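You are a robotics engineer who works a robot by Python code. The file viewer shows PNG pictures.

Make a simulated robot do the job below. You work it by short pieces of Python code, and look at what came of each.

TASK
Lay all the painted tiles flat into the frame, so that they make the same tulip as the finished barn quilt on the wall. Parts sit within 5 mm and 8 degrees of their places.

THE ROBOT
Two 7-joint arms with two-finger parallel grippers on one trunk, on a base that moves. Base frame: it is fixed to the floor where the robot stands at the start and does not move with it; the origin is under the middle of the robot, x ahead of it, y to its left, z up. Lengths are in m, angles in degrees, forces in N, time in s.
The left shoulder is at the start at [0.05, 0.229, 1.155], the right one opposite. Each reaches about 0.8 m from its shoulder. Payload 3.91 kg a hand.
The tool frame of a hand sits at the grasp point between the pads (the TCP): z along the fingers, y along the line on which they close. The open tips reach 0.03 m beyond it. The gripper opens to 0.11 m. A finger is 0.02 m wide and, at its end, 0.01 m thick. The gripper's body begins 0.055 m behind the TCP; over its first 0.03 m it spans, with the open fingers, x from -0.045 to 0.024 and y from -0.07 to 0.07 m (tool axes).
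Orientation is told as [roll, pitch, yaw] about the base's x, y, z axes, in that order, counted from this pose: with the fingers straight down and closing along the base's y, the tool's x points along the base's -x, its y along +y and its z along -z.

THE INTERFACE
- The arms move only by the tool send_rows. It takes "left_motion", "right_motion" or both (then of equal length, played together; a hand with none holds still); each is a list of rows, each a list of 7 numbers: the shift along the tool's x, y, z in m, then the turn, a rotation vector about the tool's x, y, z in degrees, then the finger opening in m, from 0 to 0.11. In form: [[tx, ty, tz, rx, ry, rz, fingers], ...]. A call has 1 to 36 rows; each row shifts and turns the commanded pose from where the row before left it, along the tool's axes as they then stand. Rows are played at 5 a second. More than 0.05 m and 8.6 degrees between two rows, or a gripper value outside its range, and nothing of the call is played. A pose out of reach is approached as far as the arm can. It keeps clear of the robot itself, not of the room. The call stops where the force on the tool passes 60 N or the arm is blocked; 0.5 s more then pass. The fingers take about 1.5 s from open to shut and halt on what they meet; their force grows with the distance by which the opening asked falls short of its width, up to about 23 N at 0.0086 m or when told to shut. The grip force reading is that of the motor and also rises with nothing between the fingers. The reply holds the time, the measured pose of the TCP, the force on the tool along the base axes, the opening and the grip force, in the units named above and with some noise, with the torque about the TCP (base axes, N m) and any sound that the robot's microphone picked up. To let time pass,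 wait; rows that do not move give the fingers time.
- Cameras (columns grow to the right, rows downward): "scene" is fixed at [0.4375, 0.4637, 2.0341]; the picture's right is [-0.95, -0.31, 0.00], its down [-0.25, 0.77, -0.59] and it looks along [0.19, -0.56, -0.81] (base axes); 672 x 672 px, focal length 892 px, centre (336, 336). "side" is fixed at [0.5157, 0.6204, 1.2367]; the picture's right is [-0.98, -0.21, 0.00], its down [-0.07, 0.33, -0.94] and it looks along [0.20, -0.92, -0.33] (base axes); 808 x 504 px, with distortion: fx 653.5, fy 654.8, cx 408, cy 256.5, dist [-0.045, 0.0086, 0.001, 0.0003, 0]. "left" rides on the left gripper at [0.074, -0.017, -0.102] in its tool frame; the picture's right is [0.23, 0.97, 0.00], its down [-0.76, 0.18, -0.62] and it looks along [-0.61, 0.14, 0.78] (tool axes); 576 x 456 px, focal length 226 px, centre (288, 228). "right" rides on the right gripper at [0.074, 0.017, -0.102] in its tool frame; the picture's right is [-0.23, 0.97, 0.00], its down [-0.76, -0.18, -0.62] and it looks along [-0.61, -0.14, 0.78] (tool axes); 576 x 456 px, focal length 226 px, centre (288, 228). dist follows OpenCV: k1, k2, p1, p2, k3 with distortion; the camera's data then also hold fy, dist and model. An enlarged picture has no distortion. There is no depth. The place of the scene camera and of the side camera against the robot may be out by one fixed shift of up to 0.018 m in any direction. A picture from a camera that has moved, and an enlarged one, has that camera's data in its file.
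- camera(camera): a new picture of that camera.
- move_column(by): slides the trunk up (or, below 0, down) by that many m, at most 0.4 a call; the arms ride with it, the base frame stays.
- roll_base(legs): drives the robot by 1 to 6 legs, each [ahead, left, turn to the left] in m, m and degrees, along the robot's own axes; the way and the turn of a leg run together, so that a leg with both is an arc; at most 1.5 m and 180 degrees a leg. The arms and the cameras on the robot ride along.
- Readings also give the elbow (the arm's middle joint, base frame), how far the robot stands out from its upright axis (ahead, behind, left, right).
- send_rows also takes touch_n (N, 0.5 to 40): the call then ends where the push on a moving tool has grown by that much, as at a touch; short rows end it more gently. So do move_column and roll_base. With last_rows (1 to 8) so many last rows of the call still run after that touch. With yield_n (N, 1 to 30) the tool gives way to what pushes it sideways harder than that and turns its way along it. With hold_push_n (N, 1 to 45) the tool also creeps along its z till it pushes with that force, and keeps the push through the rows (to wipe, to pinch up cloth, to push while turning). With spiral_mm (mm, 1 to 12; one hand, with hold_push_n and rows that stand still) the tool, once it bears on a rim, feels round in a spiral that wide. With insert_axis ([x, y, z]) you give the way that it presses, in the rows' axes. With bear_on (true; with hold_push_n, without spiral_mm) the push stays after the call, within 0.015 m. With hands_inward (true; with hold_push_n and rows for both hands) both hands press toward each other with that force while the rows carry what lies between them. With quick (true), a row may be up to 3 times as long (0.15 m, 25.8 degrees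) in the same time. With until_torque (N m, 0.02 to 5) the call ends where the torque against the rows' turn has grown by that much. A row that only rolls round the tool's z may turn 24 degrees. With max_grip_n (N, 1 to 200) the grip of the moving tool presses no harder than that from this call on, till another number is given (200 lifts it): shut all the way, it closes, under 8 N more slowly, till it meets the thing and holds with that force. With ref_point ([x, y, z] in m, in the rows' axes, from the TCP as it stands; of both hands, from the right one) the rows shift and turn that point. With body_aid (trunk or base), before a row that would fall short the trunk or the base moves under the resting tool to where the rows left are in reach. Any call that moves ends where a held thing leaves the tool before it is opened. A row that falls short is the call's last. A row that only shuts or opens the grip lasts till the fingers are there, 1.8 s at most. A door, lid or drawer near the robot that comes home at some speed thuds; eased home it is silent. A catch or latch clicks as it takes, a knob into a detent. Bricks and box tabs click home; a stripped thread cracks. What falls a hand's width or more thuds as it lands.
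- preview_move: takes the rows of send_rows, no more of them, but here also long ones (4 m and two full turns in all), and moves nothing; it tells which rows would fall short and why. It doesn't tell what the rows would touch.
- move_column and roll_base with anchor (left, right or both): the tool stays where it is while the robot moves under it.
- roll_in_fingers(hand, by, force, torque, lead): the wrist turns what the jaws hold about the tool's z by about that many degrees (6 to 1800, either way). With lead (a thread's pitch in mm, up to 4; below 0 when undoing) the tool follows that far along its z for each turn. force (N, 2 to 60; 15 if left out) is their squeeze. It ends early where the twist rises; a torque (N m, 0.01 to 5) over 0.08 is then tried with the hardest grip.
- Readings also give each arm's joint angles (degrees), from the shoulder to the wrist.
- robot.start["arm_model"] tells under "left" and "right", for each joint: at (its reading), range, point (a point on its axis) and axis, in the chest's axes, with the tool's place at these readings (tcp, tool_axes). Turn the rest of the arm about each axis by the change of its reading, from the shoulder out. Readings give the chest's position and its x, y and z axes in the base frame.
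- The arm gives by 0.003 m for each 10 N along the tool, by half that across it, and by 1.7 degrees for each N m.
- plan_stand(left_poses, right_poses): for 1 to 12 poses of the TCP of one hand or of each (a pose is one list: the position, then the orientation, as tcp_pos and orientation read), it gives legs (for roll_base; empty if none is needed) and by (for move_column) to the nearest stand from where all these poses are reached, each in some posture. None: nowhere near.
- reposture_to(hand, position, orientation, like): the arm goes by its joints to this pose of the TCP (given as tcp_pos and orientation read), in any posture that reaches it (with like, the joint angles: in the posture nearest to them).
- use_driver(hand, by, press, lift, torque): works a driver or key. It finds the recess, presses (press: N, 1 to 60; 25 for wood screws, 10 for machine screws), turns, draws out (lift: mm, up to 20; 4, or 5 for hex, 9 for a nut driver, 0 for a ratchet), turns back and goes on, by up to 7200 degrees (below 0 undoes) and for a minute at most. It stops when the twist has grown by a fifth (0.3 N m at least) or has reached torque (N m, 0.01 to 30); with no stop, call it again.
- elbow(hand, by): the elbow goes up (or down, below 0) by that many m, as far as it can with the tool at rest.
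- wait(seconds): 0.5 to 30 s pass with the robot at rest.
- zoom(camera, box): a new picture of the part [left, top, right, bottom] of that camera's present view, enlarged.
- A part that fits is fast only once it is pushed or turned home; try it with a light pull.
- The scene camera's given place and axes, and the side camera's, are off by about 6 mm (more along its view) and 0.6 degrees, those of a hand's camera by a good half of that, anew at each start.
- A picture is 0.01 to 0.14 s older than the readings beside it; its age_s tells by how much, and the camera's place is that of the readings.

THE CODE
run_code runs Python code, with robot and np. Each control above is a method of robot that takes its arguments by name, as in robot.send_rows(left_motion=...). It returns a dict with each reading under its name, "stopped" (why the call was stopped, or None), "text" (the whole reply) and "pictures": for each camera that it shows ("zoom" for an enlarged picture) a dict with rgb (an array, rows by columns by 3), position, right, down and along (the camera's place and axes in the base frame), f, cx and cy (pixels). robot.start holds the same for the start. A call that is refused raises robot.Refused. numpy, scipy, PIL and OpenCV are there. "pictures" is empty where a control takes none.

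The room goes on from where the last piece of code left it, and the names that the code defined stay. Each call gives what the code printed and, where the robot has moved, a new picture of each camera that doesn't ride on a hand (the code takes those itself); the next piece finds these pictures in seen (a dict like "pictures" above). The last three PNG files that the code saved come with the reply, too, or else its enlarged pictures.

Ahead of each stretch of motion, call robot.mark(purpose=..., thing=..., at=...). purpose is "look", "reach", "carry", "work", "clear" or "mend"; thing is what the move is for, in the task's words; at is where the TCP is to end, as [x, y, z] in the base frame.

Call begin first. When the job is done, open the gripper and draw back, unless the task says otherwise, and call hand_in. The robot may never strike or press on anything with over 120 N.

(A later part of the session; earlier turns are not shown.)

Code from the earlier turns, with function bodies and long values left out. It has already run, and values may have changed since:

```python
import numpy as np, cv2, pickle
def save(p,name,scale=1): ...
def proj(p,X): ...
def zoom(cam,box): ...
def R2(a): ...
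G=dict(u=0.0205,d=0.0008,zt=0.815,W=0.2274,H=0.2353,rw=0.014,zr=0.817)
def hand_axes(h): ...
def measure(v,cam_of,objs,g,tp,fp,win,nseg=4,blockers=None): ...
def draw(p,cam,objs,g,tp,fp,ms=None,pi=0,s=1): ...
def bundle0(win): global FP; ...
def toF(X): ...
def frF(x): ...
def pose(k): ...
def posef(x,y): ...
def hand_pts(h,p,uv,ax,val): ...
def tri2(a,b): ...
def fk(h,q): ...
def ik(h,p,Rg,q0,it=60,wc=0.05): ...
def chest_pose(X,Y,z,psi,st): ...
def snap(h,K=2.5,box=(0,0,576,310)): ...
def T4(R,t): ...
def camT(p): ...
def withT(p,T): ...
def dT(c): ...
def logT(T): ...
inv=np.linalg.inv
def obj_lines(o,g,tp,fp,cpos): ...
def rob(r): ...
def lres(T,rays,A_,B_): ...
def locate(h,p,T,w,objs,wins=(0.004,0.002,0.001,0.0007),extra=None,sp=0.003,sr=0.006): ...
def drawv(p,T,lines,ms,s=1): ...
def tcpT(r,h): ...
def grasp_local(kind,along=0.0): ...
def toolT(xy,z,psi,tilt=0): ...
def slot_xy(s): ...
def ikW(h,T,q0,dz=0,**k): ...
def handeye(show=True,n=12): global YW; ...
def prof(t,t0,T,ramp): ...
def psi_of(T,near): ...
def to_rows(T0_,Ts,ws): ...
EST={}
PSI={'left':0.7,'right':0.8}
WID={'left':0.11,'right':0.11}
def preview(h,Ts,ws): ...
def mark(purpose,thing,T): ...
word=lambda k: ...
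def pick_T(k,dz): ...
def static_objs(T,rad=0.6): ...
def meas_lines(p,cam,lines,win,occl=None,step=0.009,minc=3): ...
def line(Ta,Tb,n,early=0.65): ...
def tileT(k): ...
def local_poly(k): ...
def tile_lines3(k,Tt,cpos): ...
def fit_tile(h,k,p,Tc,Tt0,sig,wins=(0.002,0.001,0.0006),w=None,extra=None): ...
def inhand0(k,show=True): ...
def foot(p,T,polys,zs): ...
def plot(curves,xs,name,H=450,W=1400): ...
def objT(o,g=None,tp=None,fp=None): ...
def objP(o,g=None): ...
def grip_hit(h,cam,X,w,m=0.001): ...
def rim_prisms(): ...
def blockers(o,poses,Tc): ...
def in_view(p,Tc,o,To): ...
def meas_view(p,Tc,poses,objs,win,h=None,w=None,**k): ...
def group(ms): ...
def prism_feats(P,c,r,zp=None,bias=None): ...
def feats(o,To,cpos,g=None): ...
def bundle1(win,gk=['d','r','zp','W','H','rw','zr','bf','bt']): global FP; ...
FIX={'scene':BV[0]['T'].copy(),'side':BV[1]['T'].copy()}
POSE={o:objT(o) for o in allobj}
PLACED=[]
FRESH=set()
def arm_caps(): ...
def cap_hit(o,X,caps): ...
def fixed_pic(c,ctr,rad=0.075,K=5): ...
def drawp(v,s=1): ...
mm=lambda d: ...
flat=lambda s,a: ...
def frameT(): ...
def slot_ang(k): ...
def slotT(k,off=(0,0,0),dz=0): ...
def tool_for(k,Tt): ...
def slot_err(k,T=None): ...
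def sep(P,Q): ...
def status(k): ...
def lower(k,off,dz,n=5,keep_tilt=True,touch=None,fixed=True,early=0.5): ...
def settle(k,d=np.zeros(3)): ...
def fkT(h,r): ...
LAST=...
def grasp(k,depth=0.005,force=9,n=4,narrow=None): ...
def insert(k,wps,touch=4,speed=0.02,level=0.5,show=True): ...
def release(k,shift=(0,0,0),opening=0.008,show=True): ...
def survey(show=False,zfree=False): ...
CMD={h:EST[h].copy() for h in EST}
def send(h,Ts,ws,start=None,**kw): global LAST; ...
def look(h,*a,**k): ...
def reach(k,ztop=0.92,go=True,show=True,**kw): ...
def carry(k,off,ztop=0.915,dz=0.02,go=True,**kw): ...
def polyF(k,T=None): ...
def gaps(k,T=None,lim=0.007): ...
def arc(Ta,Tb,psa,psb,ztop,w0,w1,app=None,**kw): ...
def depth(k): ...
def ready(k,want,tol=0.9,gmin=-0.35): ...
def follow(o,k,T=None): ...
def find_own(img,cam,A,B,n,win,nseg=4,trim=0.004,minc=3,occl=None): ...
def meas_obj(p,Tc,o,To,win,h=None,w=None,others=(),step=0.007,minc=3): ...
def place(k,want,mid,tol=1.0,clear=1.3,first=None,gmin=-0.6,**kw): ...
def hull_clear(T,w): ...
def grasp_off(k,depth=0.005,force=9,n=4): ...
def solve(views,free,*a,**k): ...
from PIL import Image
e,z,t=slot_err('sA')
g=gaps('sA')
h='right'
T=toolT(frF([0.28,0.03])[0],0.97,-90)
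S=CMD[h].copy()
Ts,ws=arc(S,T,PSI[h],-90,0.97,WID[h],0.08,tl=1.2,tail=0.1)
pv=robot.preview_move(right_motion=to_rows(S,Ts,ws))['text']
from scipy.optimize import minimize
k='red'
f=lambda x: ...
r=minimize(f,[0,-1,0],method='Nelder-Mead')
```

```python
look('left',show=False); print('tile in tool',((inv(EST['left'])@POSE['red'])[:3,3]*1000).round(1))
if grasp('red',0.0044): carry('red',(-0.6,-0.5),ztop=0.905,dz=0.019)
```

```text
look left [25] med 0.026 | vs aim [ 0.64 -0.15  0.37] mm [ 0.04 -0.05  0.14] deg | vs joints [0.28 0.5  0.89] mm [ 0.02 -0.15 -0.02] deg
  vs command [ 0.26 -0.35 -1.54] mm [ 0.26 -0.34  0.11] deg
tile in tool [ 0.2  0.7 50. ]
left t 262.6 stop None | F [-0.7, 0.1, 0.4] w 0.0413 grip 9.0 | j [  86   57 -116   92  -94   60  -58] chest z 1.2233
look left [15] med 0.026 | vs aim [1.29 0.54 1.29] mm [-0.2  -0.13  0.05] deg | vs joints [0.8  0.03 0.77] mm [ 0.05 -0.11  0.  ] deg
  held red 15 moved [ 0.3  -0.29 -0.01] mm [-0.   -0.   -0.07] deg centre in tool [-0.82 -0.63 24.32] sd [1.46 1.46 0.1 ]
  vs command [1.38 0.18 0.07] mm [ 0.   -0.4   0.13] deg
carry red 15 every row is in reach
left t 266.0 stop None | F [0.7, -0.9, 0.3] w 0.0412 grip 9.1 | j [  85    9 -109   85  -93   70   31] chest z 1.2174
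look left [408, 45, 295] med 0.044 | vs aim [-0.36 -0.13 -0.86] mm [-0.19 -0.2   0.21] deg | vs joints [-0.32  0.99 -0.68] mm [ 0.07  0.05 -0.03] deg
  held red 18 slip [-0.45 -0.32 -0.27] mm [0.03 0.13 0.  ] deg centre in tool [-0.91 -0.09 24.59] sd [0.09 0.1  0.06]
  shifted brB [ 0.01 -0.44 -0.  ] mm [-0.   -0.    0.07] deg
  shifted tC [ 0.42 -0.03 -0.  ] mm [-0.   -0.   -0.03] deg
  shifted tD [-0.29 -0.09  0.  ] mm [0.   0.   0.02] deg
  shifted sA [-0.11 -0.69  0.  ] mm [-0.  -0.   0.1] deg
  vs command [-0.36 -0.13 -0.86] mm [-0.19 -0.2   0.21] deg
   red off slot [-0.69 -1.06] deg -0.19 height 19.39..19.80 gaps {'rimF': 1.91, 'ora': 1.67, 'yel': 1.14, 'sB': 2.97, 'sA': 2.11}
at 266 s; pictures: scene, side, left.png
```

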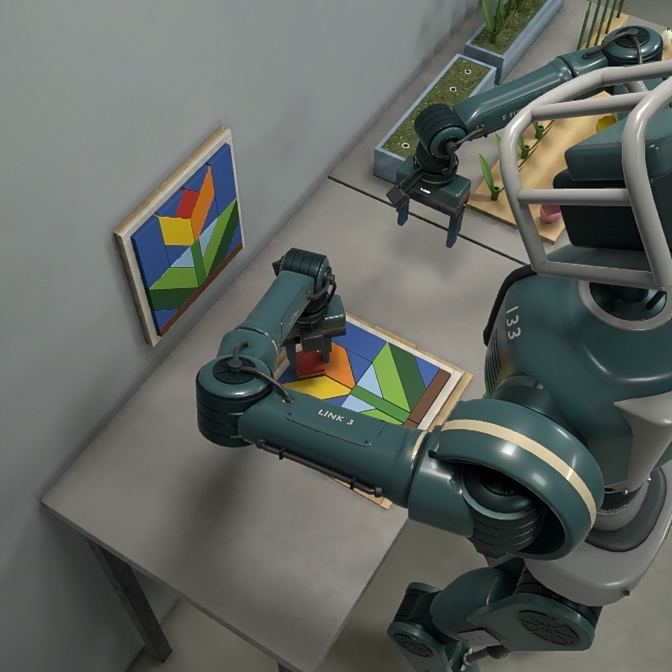

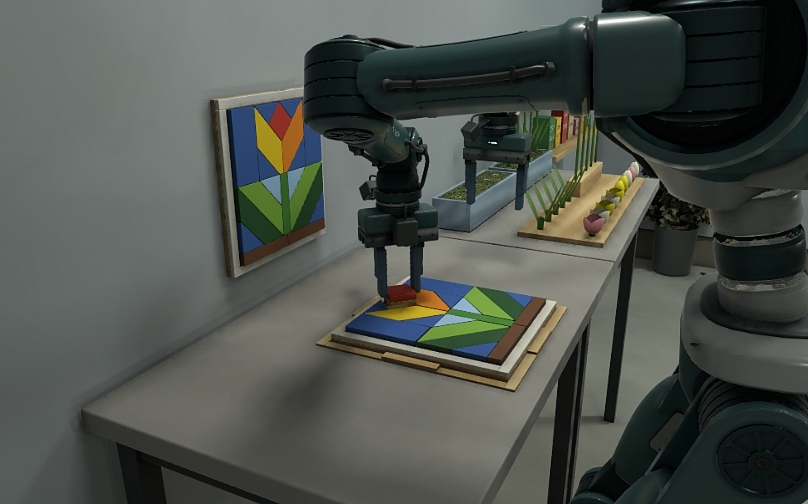

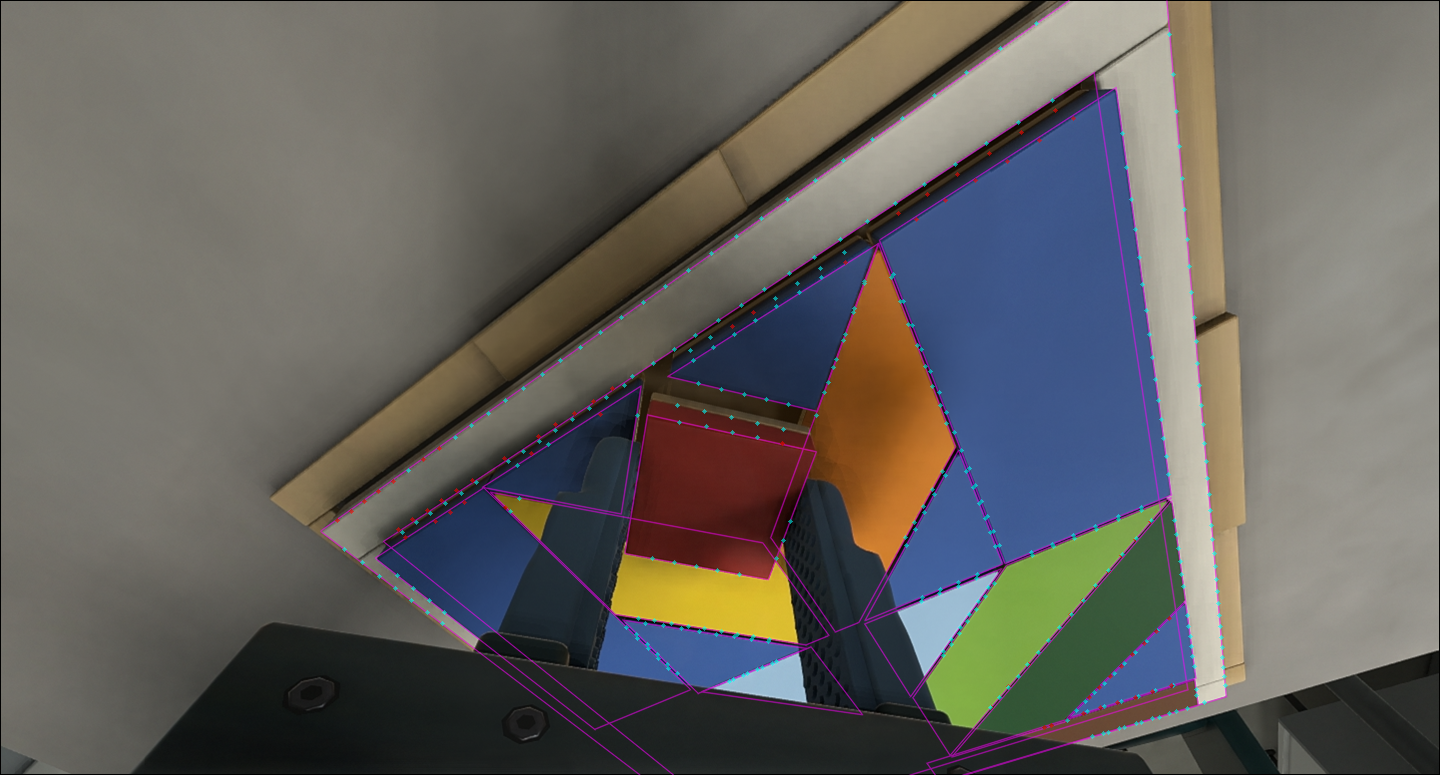

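```python
insert('red',[(-0.3,-0.3,0,16),(-0.3,-0.3,0,depth('red')+1.1)],level=0.8,touch=3)
if ready('red',np.array([-0.6,-0.5]),1.8,0.0): release('red')
```

```text
left t 267.4 stop None | F [0.6, -0.2, -0.1] w 0.0412 grip 8.6 | j [  83    9 -110   84  -95   68   32] chest z 1.2175
look left [353, 46, 310] med 0.031 | vs aim [-0.45  0.81  0.73] mm [ 0.17  0.31 -0.24] deg | vs joints [ 0.14  0.   -0.15] mm [ 0.14  0.05 -0.18] deg
  held red 10 slip [-0.03  0.03 -0.03] mm [ 0.05  0.07 -0.03] deg centre in tool [-0.96 -0.09 24.62] sd [0.23 0.23 0.06]
  vs command [-0.78  0.73  0.04] mm [ 0.02  0.15 -0.07] deg
   red off slot [ 0.   -1.08] deg 0.20 height 5.65..5.84 gaps {'rimF': 1.92, 'ora': 1.01, 'yel': 1.56, 'sB': 3.47, 'sA': 1.54}
  ready True
left t 268.1 stop None | F [0.3, -0.4, -0.5] w 0.0492 grip 0.0 | j [  83    9 -110   84  -95   68   32] chest z 1.2174
look left [364, 45, 321] med 0.032 | vs aim [ 0.1  -0.12 -0.04] mm [ 0.02 -0.04 -0.01] deg | vs joints [-0.07  0.53 -0.36] mm [ 0.13 -0.    0.  ] deg
  vs command [-0.52  0.47 -0.01] mm [ 0.04  0.08 -0.07] deg
   red off slot [-0.05 -1.01] deg 0.04 height -0.00..0.00 gaps {'rimF': 1.86, 'ora': 1.17, 'yel': 1.67, 'sB': 3.32, 'sA': 1.66}
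at 268 s; pictures: scene, side, left.png
```

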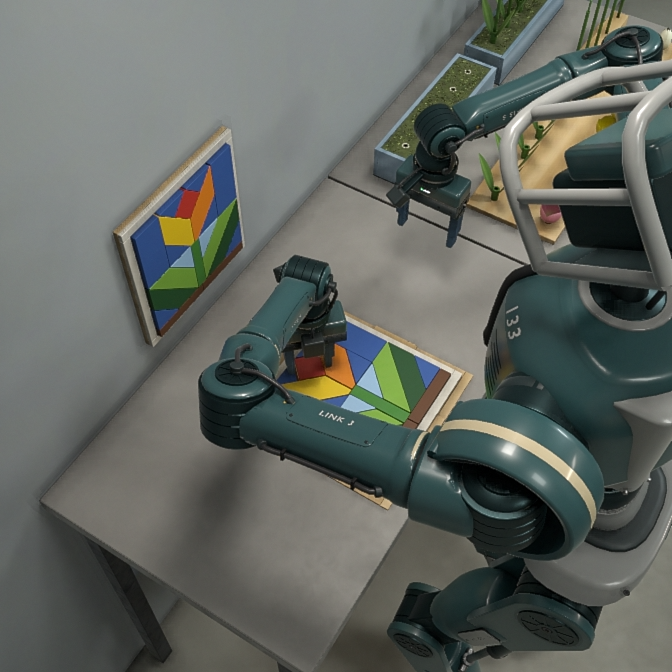

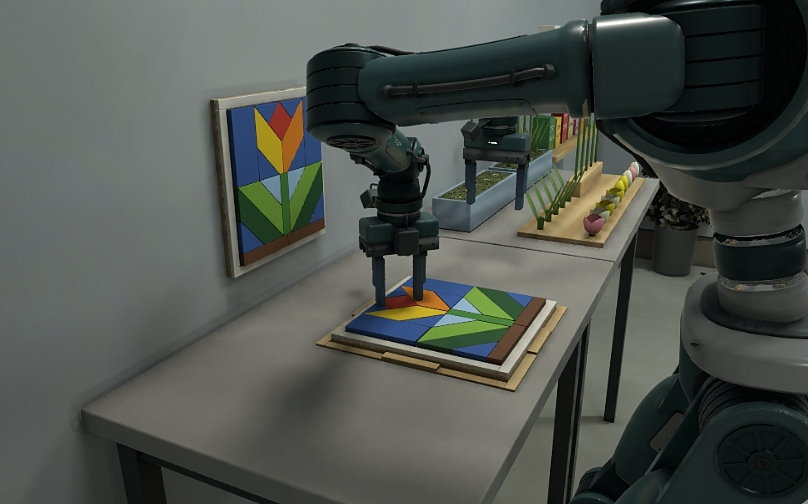

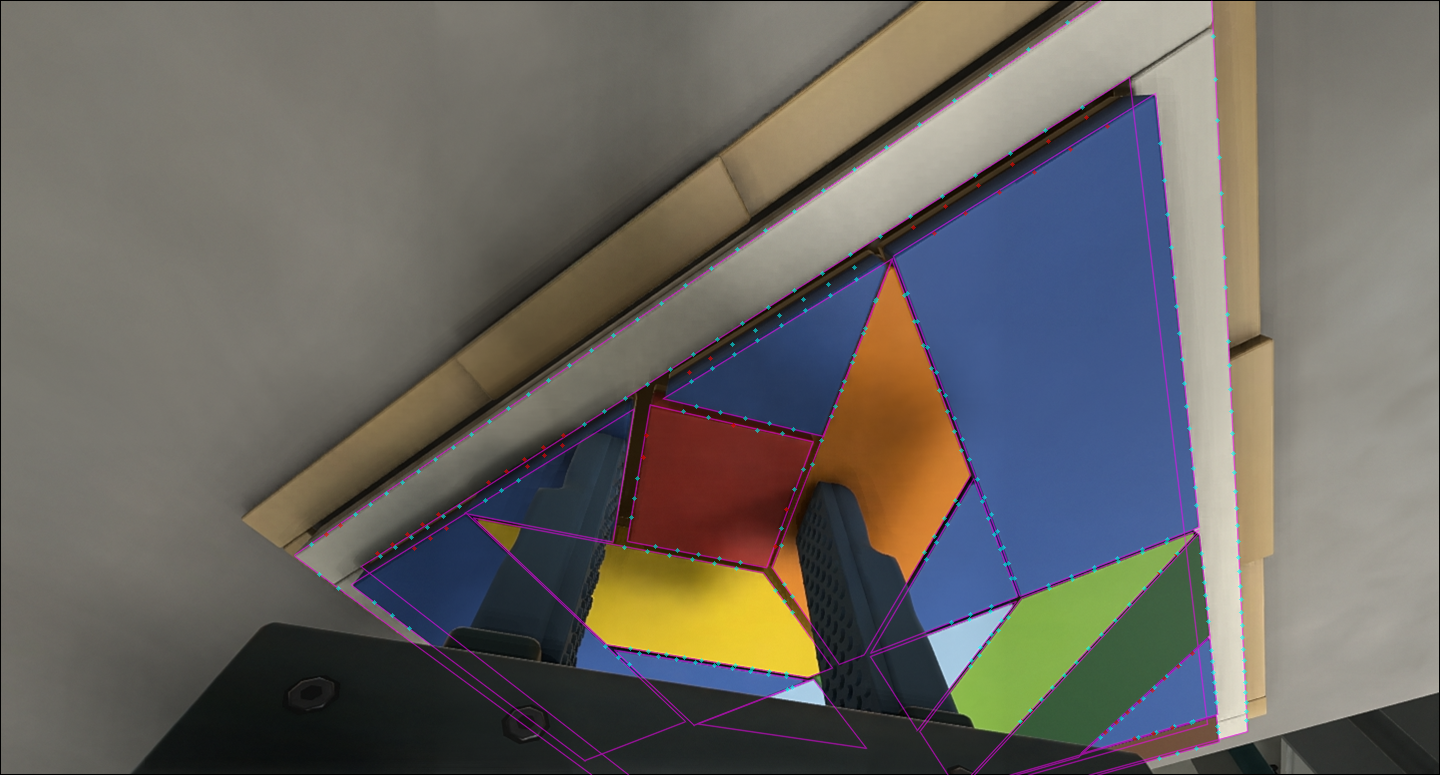

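```python
h='left'; T=toolT(frF([-0.29,0.05])[0],0.96,45); S=CMD[h].copy(); Ts,ws=arc(S,T,PSI[h],45,0.96,WID[h],0.08,tl=1.1,tail=0.1,lead=0.5,tw=0.6)
print([round(hull_clear(a,b)*1000) for a,b in zip(Ts,ws)]); pv=robot.preview_move(left_motion=to_rows(S,Ts,ws))['text']; print(pv)
if pv.startswith('every row'): mark('clear',word('red'),T); send(h,Ts,ws,S)
survey(show=True)
print(len(PLACED),{o:(round(float(np.linalg.norm(slot_err(o)[0][:2])*1000),1),round(float(np.degrees(slot_err(o)[0][2])),1)) for o in PLACED})
```

```text
[126, 126, 126, 100, 110, 123, 137, 148, 153, 161, 171, 181, 184, 188, 193, 195, 195]
every row is in reach
left t 271.8 stop None | F [0.0, -0.4, -0.3] w 0.0796 grip 0.1 | j [  96   62 -112  113  -94   74  -85] chest z 1.222
survey [676, 748] {'brA': [-0.6, -0.8, -0.0], 'brB': [0.3, -0.8, 0.1], 'tA': [-0.6, -0.9, 0.0], 'tC': [0.7, -0.7, 0.0], 'dgB': [-0.3, -1.0, 0.0], 'lgB': [-0.9, -1.9, 0.0], 'dgA': [0.8, -2.3, 0.1], 'lgA': [1.4, -1.7, -0.0], 'stem': [0.4, -1.3, -0.3], 'lbA': [0.7, -2.4, 0.0], 'rectA': [-0.8, -0.0, 0.0], 'lbB': [0.9, -2.1, -0.4], 'rectB': [0.7, -1.7, 0.0], 'tD': [-0.3, -3.3, 0.3], 'tB': [1.1, -1.5, -0.1], 'ora': [0.9, -1.2, -0.5], 'yel': [-1.1, -1.2, -0.0], 'sB': [-3.1, 0.6, -0.5], 'sA': [2.4, -1.3, -0.5], 'red': [0.4, -1.3, 0.2]}
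  shifted brB [0.01 0.39 0.  ] mm [-0.   -0.   -0.01] deg
  shifted tC [-0.3   0.04  0.  ] mm [ 0.   -0.    0.01] deg
  shifted sB [-0.29  0.51  0.  ] mm [ 0.   -0.   -0.12] deg
  shifted sA [0.19 0.6  0.  ] mm [ 0.    0.   -0.15] deg
  shifted red [-0.2  -0.42 -0.  ] mm [0.   0.   0.17] deg
20 {'brA': (1.0, -0.0), 'brB': (0.9, 0.1), 'tA': (1.1, 0.0), 'tC': (1.0, 0.0), 'dgB': (1.0, 0.0), 'lgB': (2.1, 0.0), 'dgA': (2.5, 0.1), 'lgA': (2.2, -0.0), 'stem': (1.3, -0.3), 'lbA': (2.5, 0.0), 'rectA': (0.8, 0.0), 'lbB': (2.3, -0.4), 'rectB': (1.8, 0.0), 'tD': (3.3, 0.3), 'tB': (1.8, -0.1), 'ora': (1.5, -0.5), 'yel': (1.6, -0.0), 'sB': (3.2, -0.5), 'sA': (2.7, -0.5), 'red': (1.4, 0.2)}
at 272 s; pictures: scene, side, sv0.png, sv1.png
```

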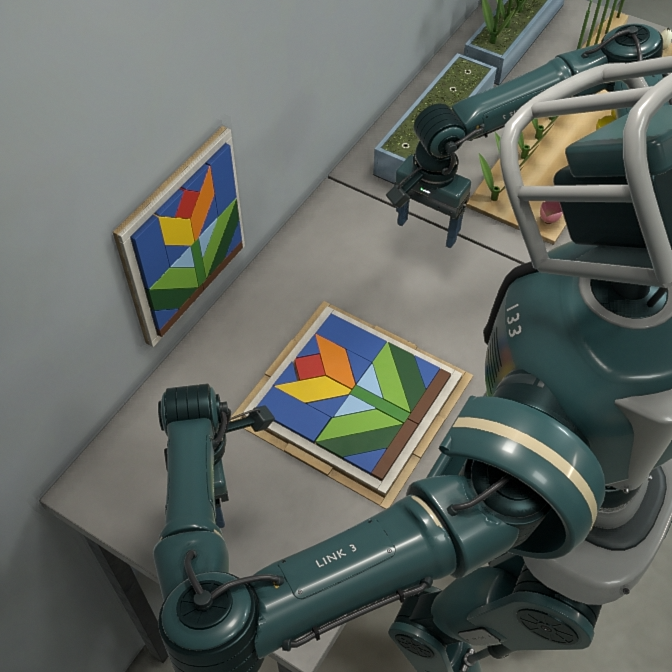

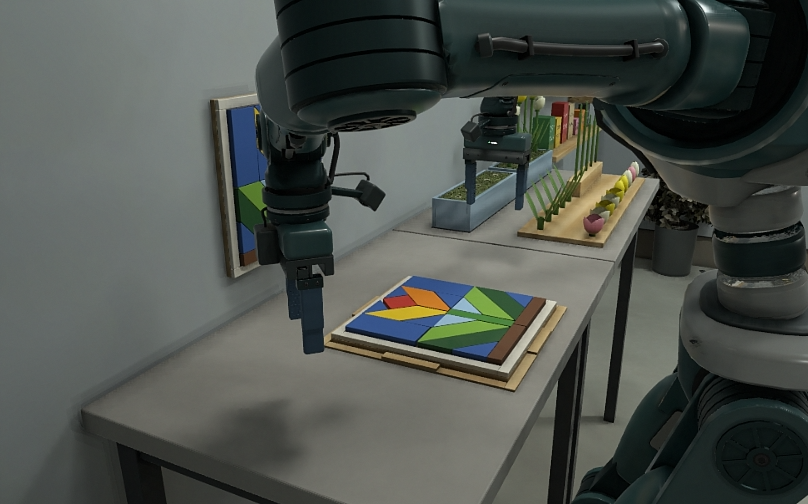

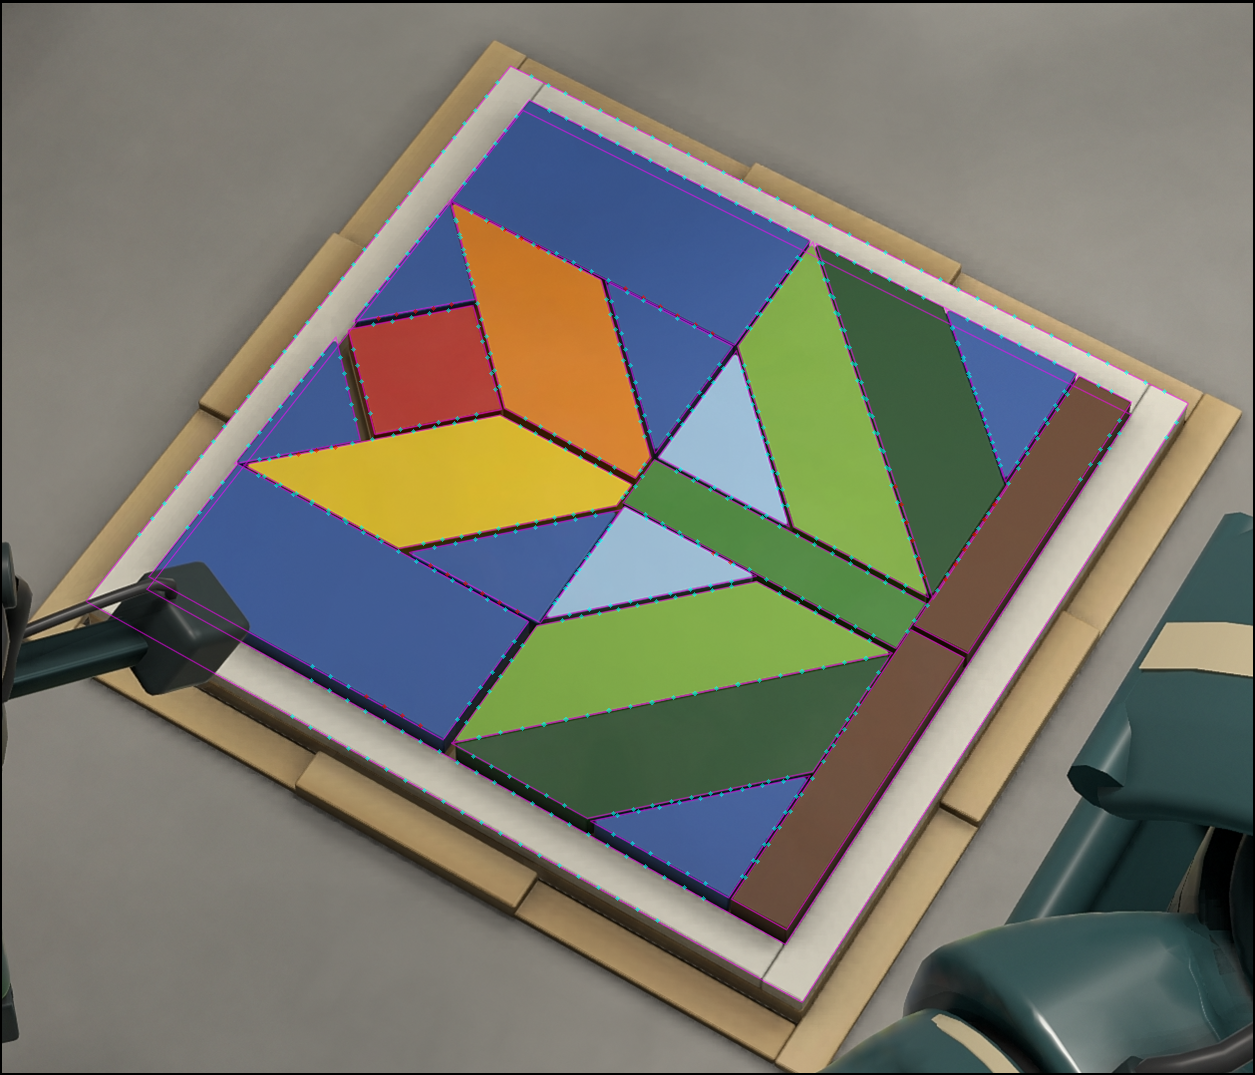

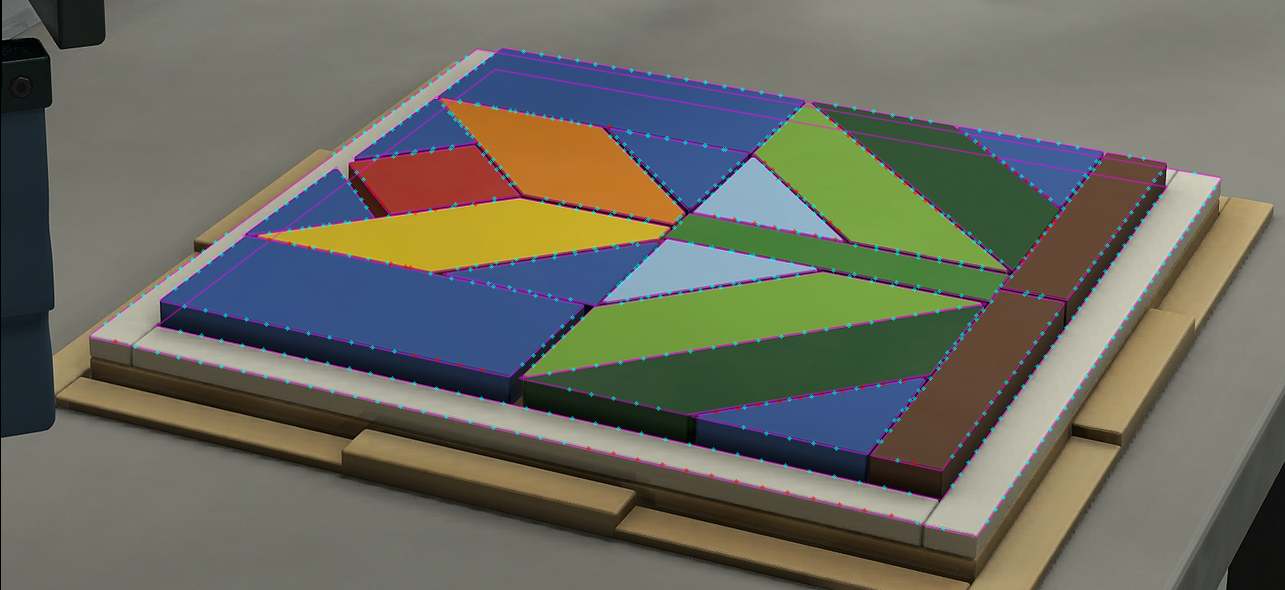

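```python
import cv2
def rect_view(p,pts,size):
    uv=proj(withT(p,FIX['scene']),pts).astype(np.float32); H=cv2.getPerspectiveTransform(uv,np.float32([[0,0],[size,0],[size,size],[0,size]]))
    return cv2.warpPerspective(np.ascontiguousarray(p['rgb']).astype(np.uint8),H,(size,size),flags=cv2.INTER_CUBIC)
zq=zoom('scene',(70,120,300,350)); zf=zoom('scene',(225,280,475,530))
zt=G['zt']+0.0091
F=np.array([[-0.135,0.135],[0.135,0.135],[0.135,-0.135],[-0.135,-0.135]]); A=rect_view(zf,np.c_[frF(F),[zt]*4],640)
Q=np.c_[frF(np.array([[-0.135,0.2845],[0.135,0.2845],[0.135,0.2845],[-0.135,0.2845]])),[1.155,1.155,0.885,0.885]]; B=rect_view(zq,Q,640)
Image.fromarray(np.hstack([B,A])).save('cmp.png')
now=robot.camera(camera='scene')['pictures']['scene']['rgb']; Image.fromarray(np.hstack([robot.start['pictures']['scene']['rgb'],now]).astype(np.uint8)).save('room.png')
save(zoom('side',(315,255,575,400)),'z.png')
```

```text
at 272 s; pictures: cmp.png, room.png, z.png
```

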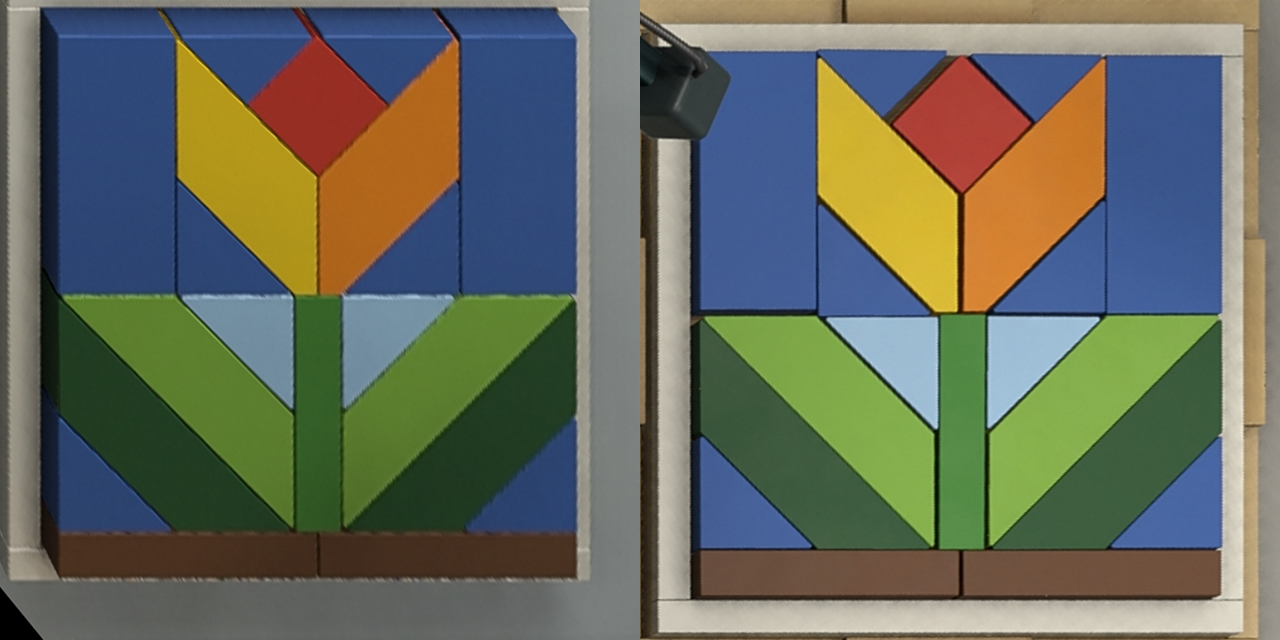

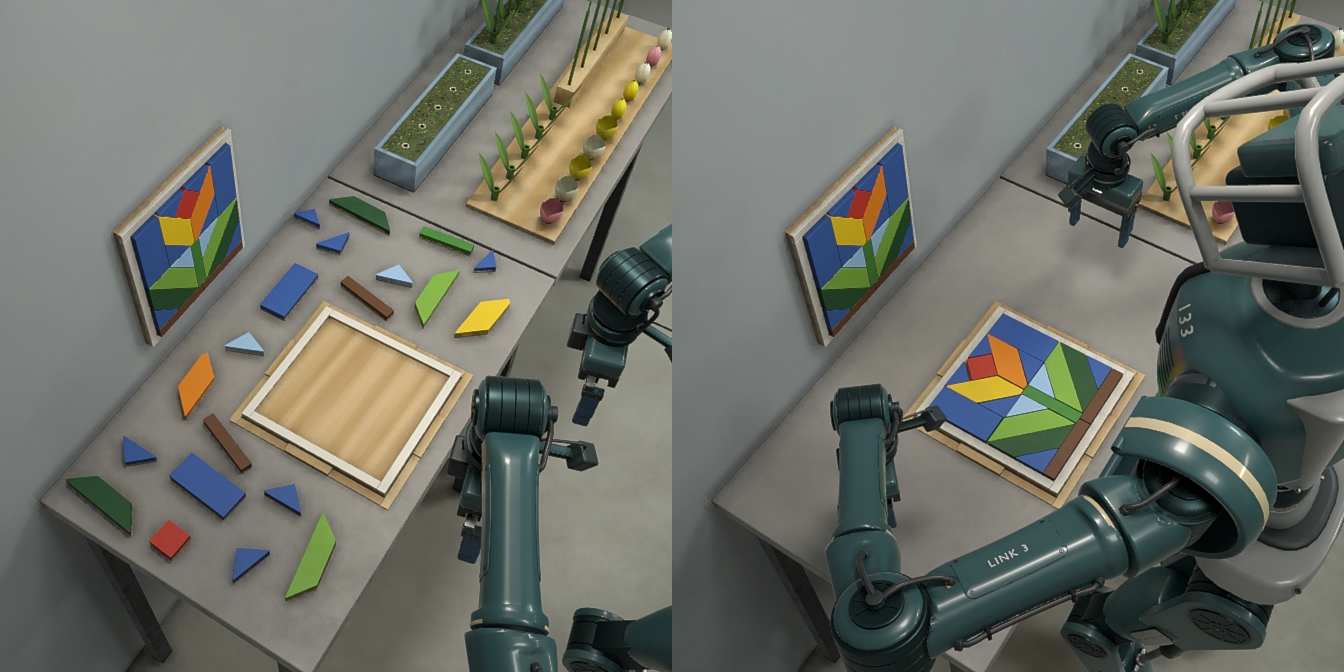

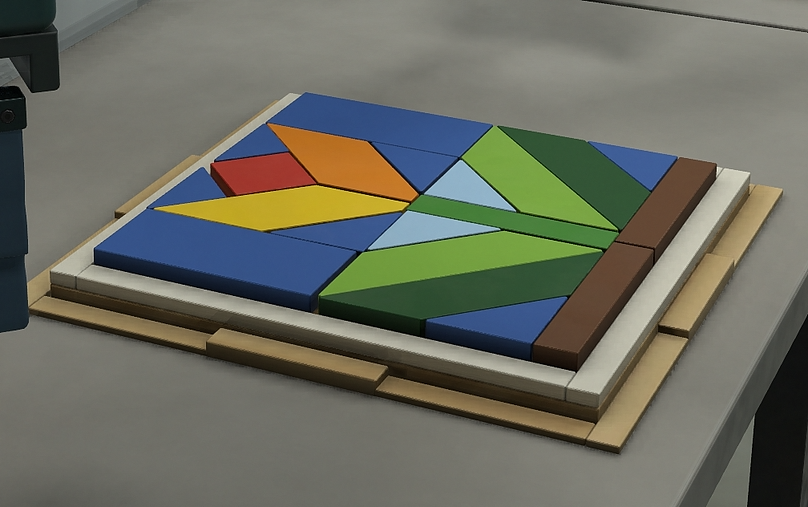

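Request:
hand_in()

```text
Handed in.
```

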